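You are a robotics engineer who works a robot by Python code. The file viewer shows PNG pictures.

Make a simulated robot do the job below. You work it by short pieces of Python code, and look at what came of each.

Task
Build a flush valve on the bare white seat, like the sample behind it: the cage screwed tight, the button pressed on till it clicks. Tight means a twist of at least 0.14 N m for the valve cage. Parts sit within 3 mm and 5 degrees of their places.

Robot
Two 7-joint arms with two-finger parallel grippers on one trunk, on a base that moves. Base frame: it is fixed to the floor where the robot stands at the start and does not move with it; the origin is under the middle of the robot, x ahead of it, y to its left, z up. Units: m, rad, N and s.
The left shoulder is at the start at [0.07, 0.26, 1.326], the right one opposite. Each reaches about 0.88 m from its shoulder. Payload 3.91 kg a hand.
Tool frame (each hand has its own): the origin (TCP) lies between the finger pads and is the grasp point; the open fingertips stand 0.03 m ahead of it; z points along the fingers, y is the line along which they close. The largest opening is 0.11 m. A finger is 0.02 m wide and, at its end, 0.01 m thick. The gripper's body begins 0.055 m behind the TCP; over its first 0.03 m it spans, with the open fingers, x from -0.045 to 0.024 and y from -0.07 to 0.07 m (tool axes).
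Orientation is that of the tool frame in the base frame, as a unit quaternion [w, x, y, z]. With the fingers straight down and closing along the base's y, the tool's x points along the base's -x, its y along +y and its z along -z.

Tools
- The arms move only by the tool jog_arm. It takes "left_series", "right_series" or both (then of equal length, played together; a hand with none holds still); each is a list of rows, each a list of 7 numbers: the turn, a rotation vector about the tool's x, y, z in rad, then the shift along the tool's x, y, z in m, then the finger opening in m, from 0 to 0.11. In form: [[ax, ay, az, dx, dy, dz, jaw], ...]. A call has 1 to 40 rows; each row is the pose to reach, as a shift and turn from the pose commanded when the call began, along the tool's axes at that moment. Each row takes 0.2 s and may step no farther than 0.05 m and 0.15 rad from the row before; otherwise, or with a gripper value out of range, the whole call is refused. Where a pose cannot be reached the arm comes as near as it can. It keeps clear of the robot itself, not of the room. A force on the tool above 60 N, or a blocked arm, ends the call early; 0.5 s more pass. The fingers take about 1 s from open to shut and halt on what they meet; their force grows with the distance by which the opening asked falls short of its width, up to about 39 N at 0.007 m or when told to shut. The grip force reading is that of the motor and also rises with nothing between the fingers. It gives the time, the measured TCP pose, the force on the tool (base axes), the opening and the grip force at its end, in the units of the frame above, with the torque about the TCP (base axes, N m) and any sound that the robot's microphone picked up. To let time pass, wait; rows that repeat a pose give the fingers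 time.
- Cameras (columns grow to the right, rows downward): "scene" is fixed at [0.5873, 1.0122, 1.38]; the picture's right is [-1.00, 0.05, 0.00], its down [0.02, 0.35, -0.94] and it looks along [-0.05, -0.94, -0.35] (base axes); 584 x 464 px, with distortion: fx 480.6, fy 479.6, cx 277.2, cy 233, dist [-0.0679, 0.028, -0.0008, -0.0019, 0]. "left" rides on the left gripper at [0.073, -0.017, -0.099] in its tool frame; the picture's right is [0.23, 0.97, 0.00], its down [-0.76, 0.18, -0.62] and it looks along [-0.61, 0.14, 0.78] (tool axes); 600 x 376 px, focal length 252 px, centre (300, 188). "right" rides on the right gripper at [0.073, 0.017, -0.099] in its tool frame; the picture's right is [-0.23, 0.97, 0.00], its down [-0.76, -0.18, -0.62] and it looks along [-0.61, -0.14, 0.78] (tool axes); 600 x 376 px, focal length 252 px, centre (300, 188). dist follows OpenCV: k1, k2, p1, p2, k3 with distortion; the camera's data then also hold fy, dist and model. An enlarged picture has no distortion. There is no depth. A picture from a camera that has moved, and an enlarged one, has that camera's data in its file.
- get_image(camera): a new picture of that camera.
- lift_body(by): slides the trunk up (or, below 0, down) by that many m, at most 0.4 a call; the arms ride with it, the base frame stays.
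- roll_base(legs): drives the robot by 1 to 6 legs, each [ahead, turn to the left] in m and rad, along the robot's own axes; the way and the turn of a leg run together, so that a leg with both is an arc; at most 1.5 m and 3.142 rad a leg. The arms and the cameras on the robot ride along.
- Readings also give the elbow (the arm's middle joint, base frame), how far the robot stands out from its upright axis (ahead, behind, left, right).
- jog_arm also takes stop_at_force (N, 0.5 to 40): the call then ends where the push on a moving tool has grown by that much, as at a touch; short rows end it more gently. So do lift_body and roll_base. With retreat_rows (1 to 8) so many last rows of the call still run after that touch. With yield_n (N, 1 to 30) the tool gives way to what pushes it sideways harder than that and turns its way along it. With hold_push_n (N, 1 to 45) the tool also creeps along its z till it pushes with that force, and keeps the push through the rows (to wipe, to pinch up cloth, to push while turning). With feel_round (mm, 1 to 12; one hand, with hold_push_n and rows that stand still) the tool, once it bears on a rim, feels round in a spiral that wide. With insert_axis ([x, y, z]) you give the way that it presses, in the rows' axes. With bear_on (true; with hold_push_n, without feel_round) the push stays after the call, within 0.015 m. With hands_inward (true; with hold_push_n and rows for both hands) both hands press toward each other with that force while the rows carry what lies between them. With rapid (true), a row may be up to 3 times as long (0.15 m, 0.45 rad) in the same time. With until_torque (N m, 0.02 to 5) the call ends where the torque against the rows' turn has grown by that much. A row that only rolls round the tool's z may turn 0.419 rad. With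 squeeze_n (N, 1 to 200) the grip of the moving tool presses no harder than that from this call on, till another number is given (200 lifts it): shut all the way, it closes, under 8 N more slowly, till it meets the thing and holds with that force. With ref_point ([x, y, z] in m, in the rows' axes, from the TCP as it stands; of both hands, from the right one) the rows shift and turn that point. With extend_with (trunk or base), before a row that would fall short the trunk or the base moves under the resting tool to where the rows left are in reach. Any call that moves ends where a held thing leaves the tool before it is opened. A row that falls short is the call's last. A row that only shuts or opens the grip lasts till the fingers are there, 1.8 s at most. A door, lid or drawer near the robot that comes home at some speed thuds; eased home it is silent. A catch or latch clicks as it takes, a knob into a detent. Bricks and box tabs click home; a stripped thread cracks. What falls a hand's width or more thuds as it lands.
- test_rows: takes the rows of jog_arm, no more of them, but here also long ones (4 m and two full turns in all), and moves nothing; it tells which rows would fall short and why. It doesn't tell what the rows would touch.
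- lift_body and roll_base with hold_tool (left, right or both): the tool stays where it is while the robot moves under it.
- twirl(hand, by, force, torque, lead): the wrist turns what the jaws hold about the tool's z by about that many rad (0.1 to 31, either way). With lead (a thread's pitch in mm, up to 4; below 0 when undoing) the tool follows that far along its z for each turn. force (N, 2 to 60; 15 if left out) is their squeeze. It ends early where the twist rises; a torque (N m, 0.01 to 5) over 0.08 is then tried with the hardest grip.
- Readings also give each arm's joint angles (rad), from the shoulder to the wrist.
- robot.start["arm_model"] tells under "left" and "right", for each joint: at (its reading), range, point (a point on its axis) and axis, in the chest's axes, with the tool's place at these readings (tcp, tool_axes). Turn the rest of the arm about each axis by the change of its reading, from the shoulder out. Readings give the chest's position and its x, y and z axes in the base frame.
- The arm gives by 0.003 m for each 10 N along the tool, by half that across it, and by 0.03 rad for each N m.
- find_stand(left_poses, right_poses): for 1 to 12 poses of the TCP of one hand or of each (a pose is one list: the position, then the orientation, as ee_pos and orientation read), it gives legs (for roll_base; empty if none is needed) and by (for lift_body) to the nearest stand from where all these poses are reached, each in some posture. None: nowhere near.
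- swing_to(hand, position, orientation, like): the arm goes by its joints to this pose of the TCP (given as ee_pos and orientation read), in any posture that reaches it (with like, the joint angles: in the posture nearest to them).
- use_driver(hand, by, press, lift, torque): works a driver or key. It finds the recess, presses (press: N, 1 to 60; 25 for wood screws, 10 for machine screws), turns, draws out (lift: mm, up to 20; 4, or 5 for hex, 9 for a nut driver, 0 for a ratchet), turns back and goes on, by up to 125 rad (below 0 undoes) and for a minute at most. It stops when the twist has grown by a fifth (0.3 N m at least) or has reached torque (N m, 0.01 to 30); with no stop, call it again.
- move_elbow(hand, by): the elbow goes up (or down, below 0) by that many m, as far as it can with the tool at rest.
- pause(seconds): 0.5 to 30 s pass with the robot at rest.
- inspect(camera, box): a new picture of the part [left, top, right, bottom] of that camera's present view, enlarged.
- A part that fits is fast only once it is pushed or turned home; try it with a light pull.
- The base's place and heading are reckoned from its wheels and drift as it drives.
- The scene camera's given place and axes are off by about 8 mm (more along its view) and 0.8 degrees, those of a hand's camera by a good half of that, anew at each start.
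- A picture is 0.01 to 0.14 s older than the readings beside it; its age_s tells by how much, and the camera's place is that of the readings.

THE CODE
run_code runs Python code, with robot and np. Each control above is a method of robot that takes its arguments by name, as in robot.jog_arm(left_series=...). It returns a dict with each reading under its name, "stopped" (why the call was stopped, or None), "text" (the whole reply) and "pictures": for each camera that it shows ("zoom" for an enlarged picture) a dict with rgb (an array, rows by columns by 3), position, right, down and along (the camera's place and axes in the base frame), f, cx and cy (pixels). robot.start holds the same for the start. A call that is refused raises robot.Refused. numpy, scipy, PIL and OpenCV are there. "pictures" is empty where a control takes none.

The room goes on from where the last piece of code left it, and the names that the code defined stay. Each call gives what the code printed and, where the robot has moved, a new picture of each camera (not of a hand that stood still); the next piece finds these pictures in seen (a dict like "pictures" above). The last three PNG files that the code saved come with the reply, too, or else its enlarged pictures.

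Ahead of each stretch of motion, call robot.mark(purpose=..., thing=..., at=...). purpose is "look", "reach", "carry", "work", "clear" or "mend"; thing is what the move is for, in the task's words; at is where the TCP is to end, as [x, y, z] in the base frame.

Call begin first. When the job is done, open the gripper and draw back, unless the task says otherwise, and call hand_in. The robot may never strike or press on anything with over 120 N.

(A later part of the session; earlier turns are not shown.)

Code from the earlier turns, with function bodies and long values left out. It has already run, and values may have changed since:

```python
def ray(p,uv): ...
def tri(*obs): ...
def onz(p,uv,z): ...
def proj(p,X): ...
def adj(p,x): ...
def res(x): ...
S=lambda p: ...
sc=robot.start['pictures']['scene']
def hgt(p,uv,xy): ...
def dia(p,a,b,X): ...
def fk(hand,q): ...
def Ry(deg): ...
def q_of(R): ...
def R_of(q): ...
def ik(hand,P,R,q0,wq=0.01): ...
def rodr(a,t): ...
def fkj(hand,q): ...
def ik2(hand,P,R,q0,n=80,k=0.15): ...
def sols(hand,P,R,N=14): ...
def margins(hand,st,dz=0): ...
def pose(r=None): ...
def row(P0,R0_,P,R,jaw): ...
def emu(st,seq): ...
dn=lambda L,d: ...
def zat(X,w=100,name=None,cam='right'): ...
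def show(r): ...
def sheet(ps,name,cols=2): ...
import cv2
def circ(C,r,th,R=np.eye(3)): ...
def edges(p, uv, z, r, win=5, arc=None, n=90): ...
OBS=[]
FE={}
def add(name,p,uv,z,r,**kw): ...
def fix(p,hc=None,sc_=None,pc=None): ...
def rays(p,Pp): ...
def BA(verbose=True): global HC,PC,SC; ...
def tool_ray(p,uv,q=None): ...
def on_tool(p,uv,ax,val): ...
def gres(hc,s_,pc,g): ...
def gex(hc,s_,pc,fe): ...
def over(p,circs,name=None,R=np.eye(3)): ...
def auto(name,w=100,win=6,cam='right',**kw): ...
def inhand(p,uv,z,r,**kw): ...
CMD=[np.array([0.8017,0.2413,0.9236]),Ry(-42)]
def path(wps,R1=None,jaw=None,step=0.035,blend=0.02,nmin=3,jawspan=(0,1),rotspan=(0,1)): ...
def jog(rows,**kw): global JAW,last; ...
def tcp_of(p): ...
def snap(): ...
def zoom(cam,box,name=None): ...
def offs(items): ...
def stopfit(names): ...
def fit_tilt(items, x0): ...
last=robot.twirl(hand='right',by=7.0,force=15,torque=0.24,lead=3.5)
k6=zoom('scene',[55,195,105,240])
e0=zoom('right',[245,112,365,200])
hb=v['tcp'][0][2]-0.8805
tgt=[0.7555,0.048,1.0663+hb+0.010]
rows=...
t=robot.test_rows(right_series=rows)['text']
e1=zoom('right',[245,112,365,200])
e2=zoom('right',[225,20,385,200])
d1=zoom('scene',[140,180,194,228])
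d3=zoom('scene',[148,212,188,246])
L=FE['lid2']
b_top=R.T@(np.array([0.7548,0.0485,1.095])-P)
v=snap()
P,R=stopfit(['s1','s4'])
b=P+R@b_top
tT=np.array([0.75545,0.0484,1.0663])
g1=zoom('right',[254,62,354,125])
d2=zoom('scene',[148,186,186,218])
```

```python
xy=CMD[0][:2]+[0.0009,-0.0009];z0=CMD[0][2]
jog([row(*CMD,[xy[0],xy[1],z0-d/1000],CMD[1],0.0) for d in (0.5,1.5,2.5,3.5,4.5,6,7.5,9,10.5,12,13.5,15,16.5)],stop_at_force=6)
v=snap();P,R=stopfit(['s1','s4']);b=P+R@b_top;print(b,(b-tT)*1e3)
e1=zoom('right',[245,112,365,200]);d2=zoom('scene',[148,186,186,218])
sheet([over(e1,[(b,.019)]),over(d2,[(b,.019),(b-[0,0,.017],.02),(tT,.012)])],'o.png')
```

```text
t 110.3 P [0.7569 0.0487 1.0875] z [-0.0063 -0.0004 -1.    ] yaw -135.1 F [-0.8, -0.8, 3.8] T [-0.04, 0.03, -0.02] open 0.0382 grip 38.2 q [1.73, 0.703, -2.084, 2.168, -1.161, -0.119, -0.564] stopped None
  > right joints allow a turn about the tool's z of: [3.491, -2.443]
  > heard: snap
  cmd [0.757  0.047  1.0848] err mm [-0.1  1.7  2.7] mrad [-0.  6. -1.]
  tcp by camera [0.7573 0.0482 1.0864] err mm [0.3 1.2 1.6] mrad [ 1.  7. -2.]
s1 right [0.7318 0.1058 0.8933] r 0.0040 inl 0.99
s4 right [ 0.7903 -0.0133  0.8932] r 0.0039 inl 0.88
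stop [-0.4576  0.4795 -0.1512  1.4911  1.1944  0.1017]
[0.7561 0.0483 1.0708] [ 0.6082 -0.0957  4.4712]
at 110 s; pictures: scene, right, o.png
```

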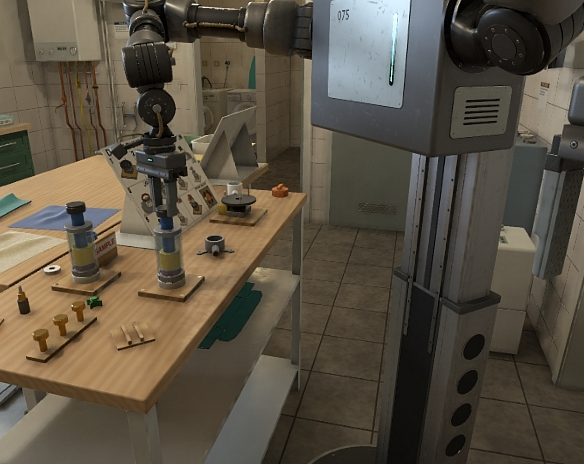

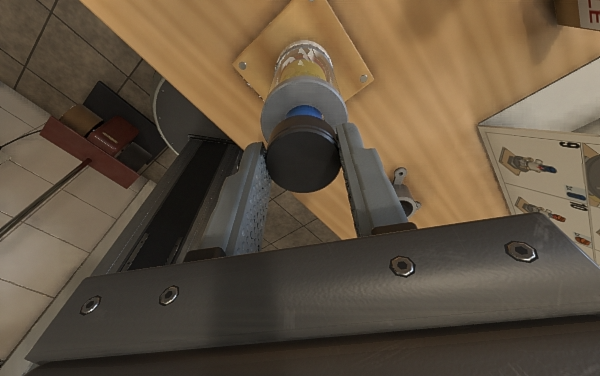

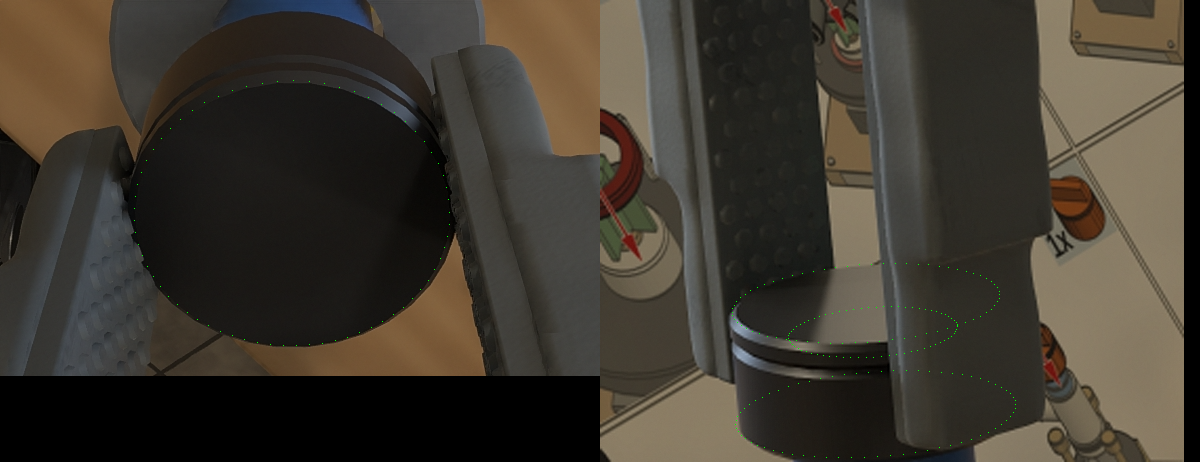

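```python
q=fix(k6);sl=onz(q,(277,303),1.0227);print('sample lid',sl,'sample button top',hgt(q,(244,93.5),sl[:2]))
robot.mark(purpose='work',thing='button',at=[0.757,0.048,1.086])
d0=zoom('scene',[150,255,194,295])
jog([row(*CMD,CMD[0]-[0,0,d/1000],CMD[1],0.0) for d in (0.8,1.6,2.4,2.4,2.4)],stop_at_force=12)
zp_=snap()['tcp'][0][2]
jog([row(*CMD,[CMD[0][0],CMD[0][1],z],CMD[1],0.0) for z in (1.0845,1.0865,1.0885,1.0897,1.0897)],stop_at_force=18)
v=snap();d1=zoom('scene',[150,255,194,295]);print('lift mm',(v['tcp'][0][2]-zp_)*1e3)
sheet([d0,d1,over(k6,[(sl,.028),(sl,.014),(sl+[0,0,.048],.019)])],'o.png')
```

```text
sample lid [0.9548 0.0104 1.0227] sample button top [0.9548 0.0104 1.0697]
t 111.5 P [0.7571 0.0487 1.0874] z [-0.0063 -0.0004 -1.    ] yaw -135.1 F [-0.6, -0.9, 7.2] T [-0.03, 0.07, 0.02] open 0.0382 grip 39.3 q [1.728, 0.705, -2.084, 2.164, -1.159, -0.117, -0.567] stopped None
  > right joints allow a turn about the tool's z of: [3.491, -2.443]
  cmd [0.757  0.047  1.0824] err mm [0.1 1.7 5. ] mrad [-0.  6. -1.]
  tcp by camera [0.7575 0.0482 1.0863] err mm [0.5 1.2 3.9] mrad [ 1.  7. -1.]
t 112.9 P [0.7572 0.0467 1.0912] z [-0.0052  0.0022 -1.    ] yaw -135.1 F [-0.4, -0.3, -1.3] T [0.0, -0.02, -0.03] open 0.0382 grip 38.8 q [1.74, 0.709, -2.079, 2.176, -1.168, -0.11, -0.559] stopped None
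  > right joints allow a turn about the tool's z of: [3.491, -2.443]
  cmd [0.757  0.047  1.0897] err mm [ 0.2 -0.3  1.5] mrad [ 2.  5. -1.]
  tcp by camera [0.7578 0.0475 1.0915] err mm [0.8 0.5 1.8] mrad [2. 5. 1.]
lift mm 5.232341006805585
at 113 s; pictures: scene, right, o.png
```

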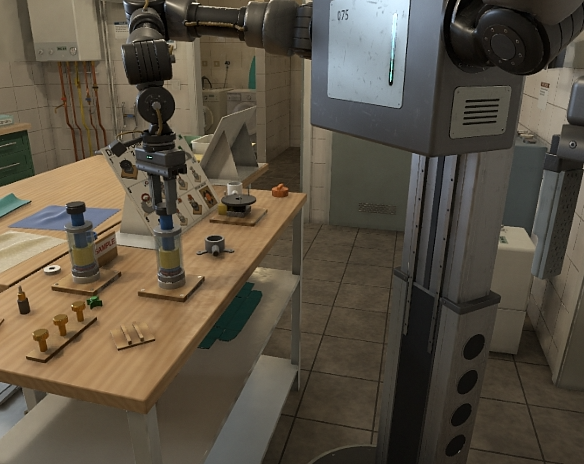

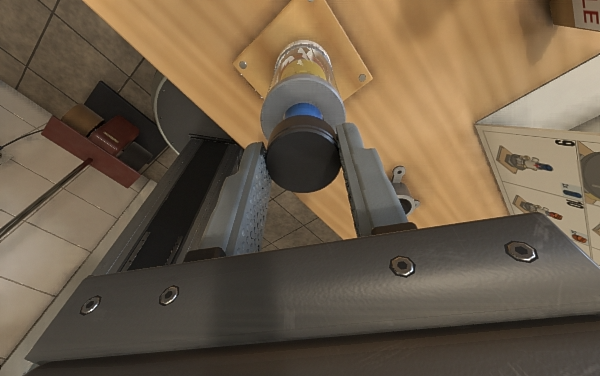

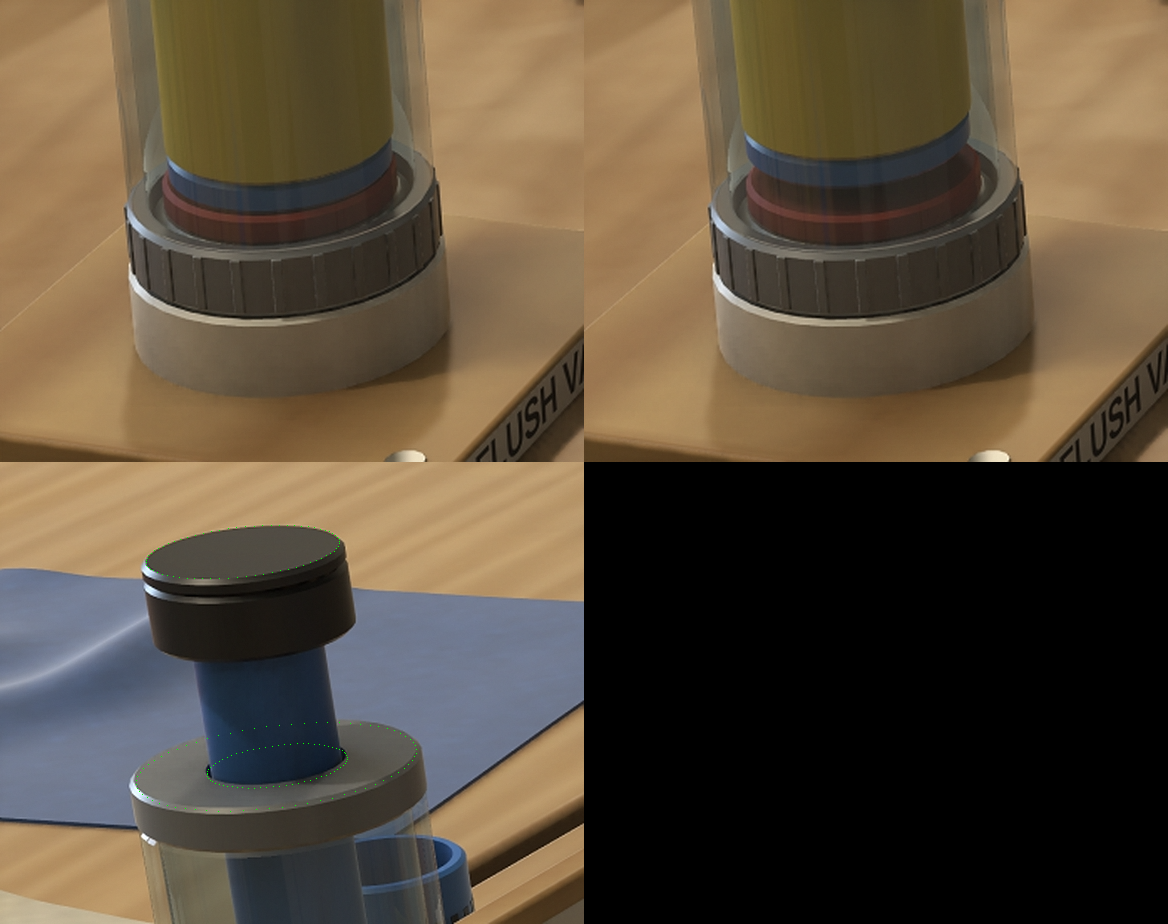

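```python
jog([row(*CMD,[CMD[0][0]-0.0005,CMD[0][1],z],CMD[1],0.0) for z in (1.088,1.086,1.0845,1.084)],stop_at_force=6)
robot.mark(purpose='clear',thing='button',at=[0.70,0.13,1.22])
jog([row(*CMD,CMD[0]+[0,0,0.001],CMD[1],0.066)])
rows=path([[CMD[0][0],CMD[0][1],1.16],[0.70,0.13,1.22]],CMD[1],0.09,step=0.035,blend=0.02)
t=robot.test_rows(right_series=rows)['text'];print(t);assert 'every' in t
jog(rows)
v=snap()
d1=zoom('scene',[45,190,205,305]);d2=zoom('scene',[150,255,194,295]);d3=zoom('scene',[140,195,194,245])
ax=np.array([0.7558,0.0477])
now=robot.get_image(camera='scene')['pictures']['scene']['rgb']
A=cv2.resize(sc['rgb'][120:410,0:320],None,fx=2,fy=2,interpolation=cv2.INTER_CUBIC);B_=cv2.resize(now[120:410,0:320],None,fx=2,fy=2,interpolation=cv2.INTER_CUBIC)
sheet([A,B_],'d.png');sheet([d1,d2,over(d3,[(np.r_[ax,1.0227],.028),(np.r_[ax,1.0705],.019)]),k6],'o.png')
```

```text
t 113.9 P [0.7564 0.047  1.086 ] z [-0.0045  0.0003 -1.    ] yaw -135.1 F [0.0, -0.7, 3.4] T [-0.01, 0.02, 0.0] open 0.0382 grip 38.5 q [1.726, 0.709, -2.08, 2.171, -1.162, -0.122, -0.564] stopped None
  > right joints allow a turn about the tool's z of: [3.491, -2.443]
  cmd [0.7565 0.047  1.084 ] err mm [-0.1 -0.   2. ] mrad [ 0.  4. -1.]
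t 114.7 P [0.7565 0.0471 1.0858] z [-0.0045  0.0003 -1.    ] yaw -135.1 F [-0.3, -0.5, 0.1] T [0.01, 0.02, 0.01] open 0.0663 grip 0.1 q [1.726, 0.707, -2.08, 2.171, -1.164, -0.122, -0.564] stopped None
  > right joints allow a turn about the tool's z of: [3.491, -2.443]
  cmd [0.7565 0.047  1.085 ] err mm [-0.   0.1  0.8] mrad [ 0.  4. -1.]
every row is in reach
t 116.9 P [0.6982 0.1297 1.2194] z [ 0.0034 -0.0029 -1.    ] yaw -134.6 F [-0.9, 0.4, 0.4] T [-0.02, -0.01, 0.0] open 0.0901 grip 0.2 q [2.002, 0.464, -1.873, 2.334, -1.239, 0.208, -0.133] stopped None
  > right joints allow a turn about the tool's z of: [3.142, -2.793]
  cmd [0.7  0.13 1.22] err mm [-1.8 -0.3 -0.6] mrad [-3. -3.  7.]
  tcp by camera [0.6989 0.1314 1.2201] err mm [-1.1  1.4  0.1] mrad [-4. -2.  7.]
at 117 s; pictures: scene, right, d.png, o.png
```

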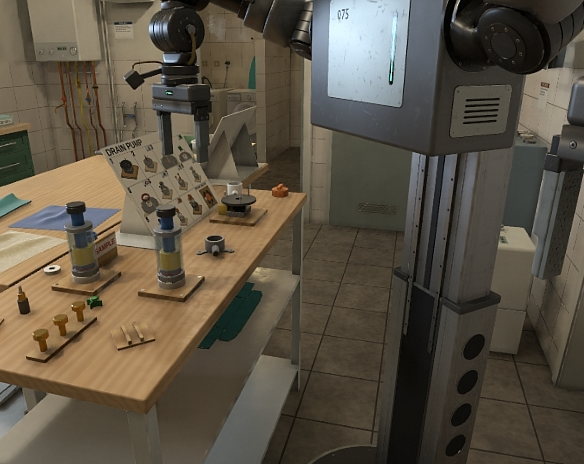

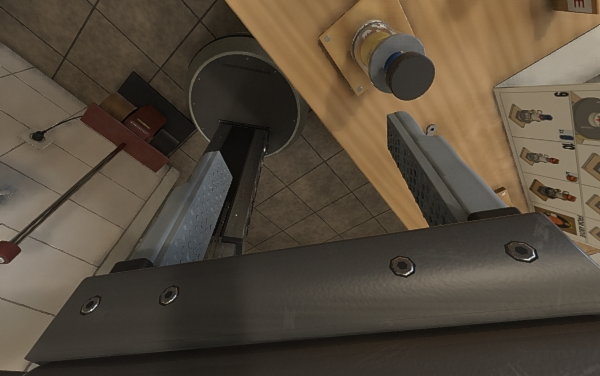

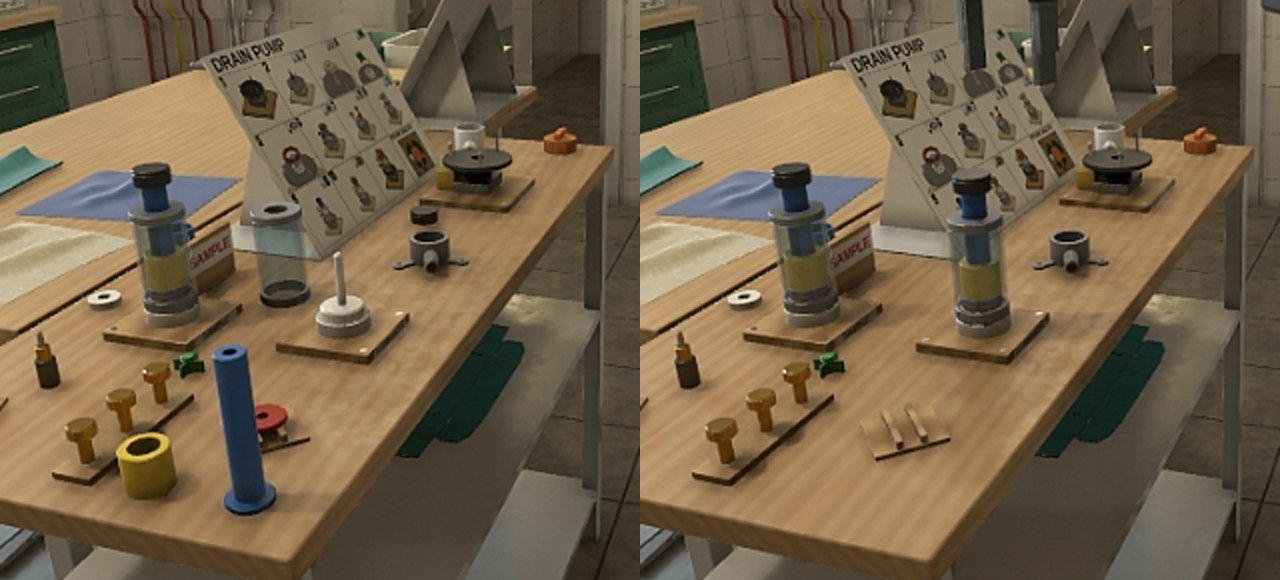

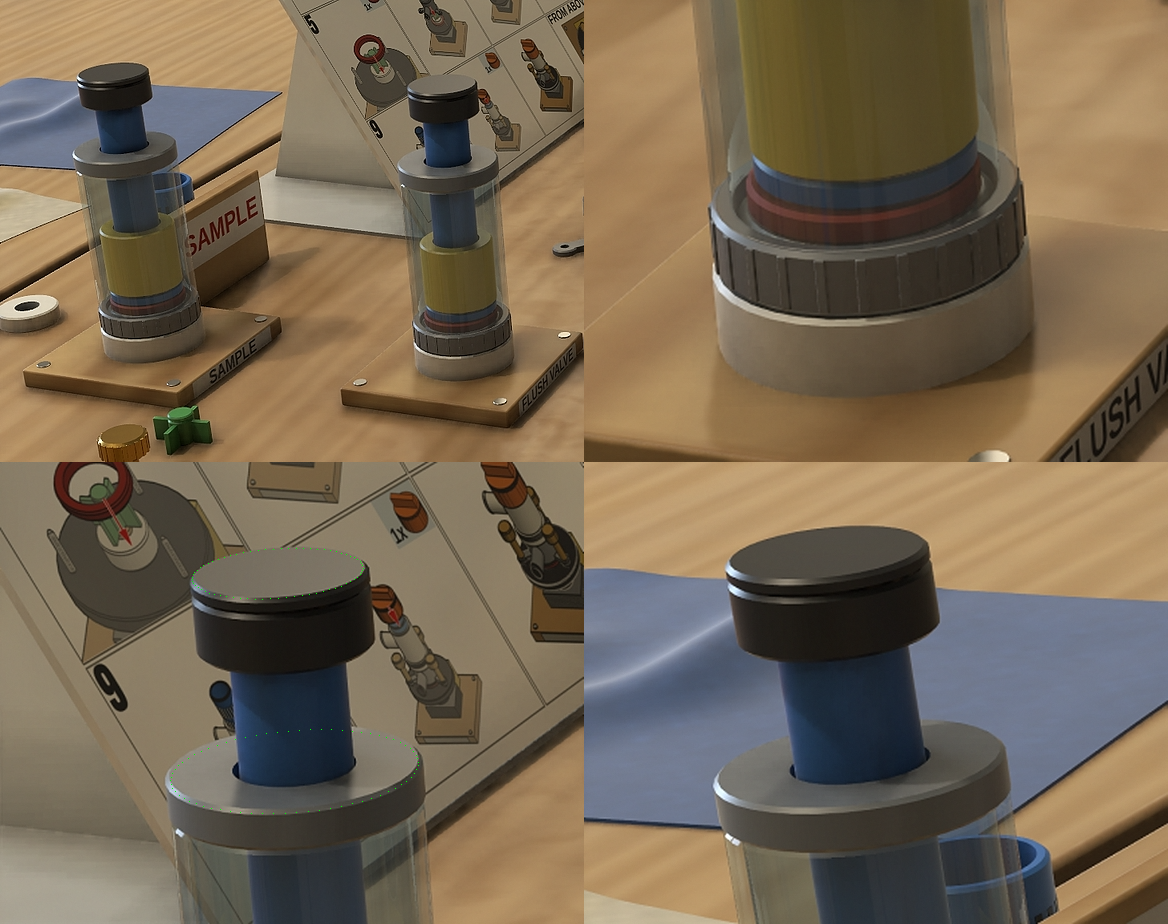

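Request:
hand_in()

```text
Handed in.
```

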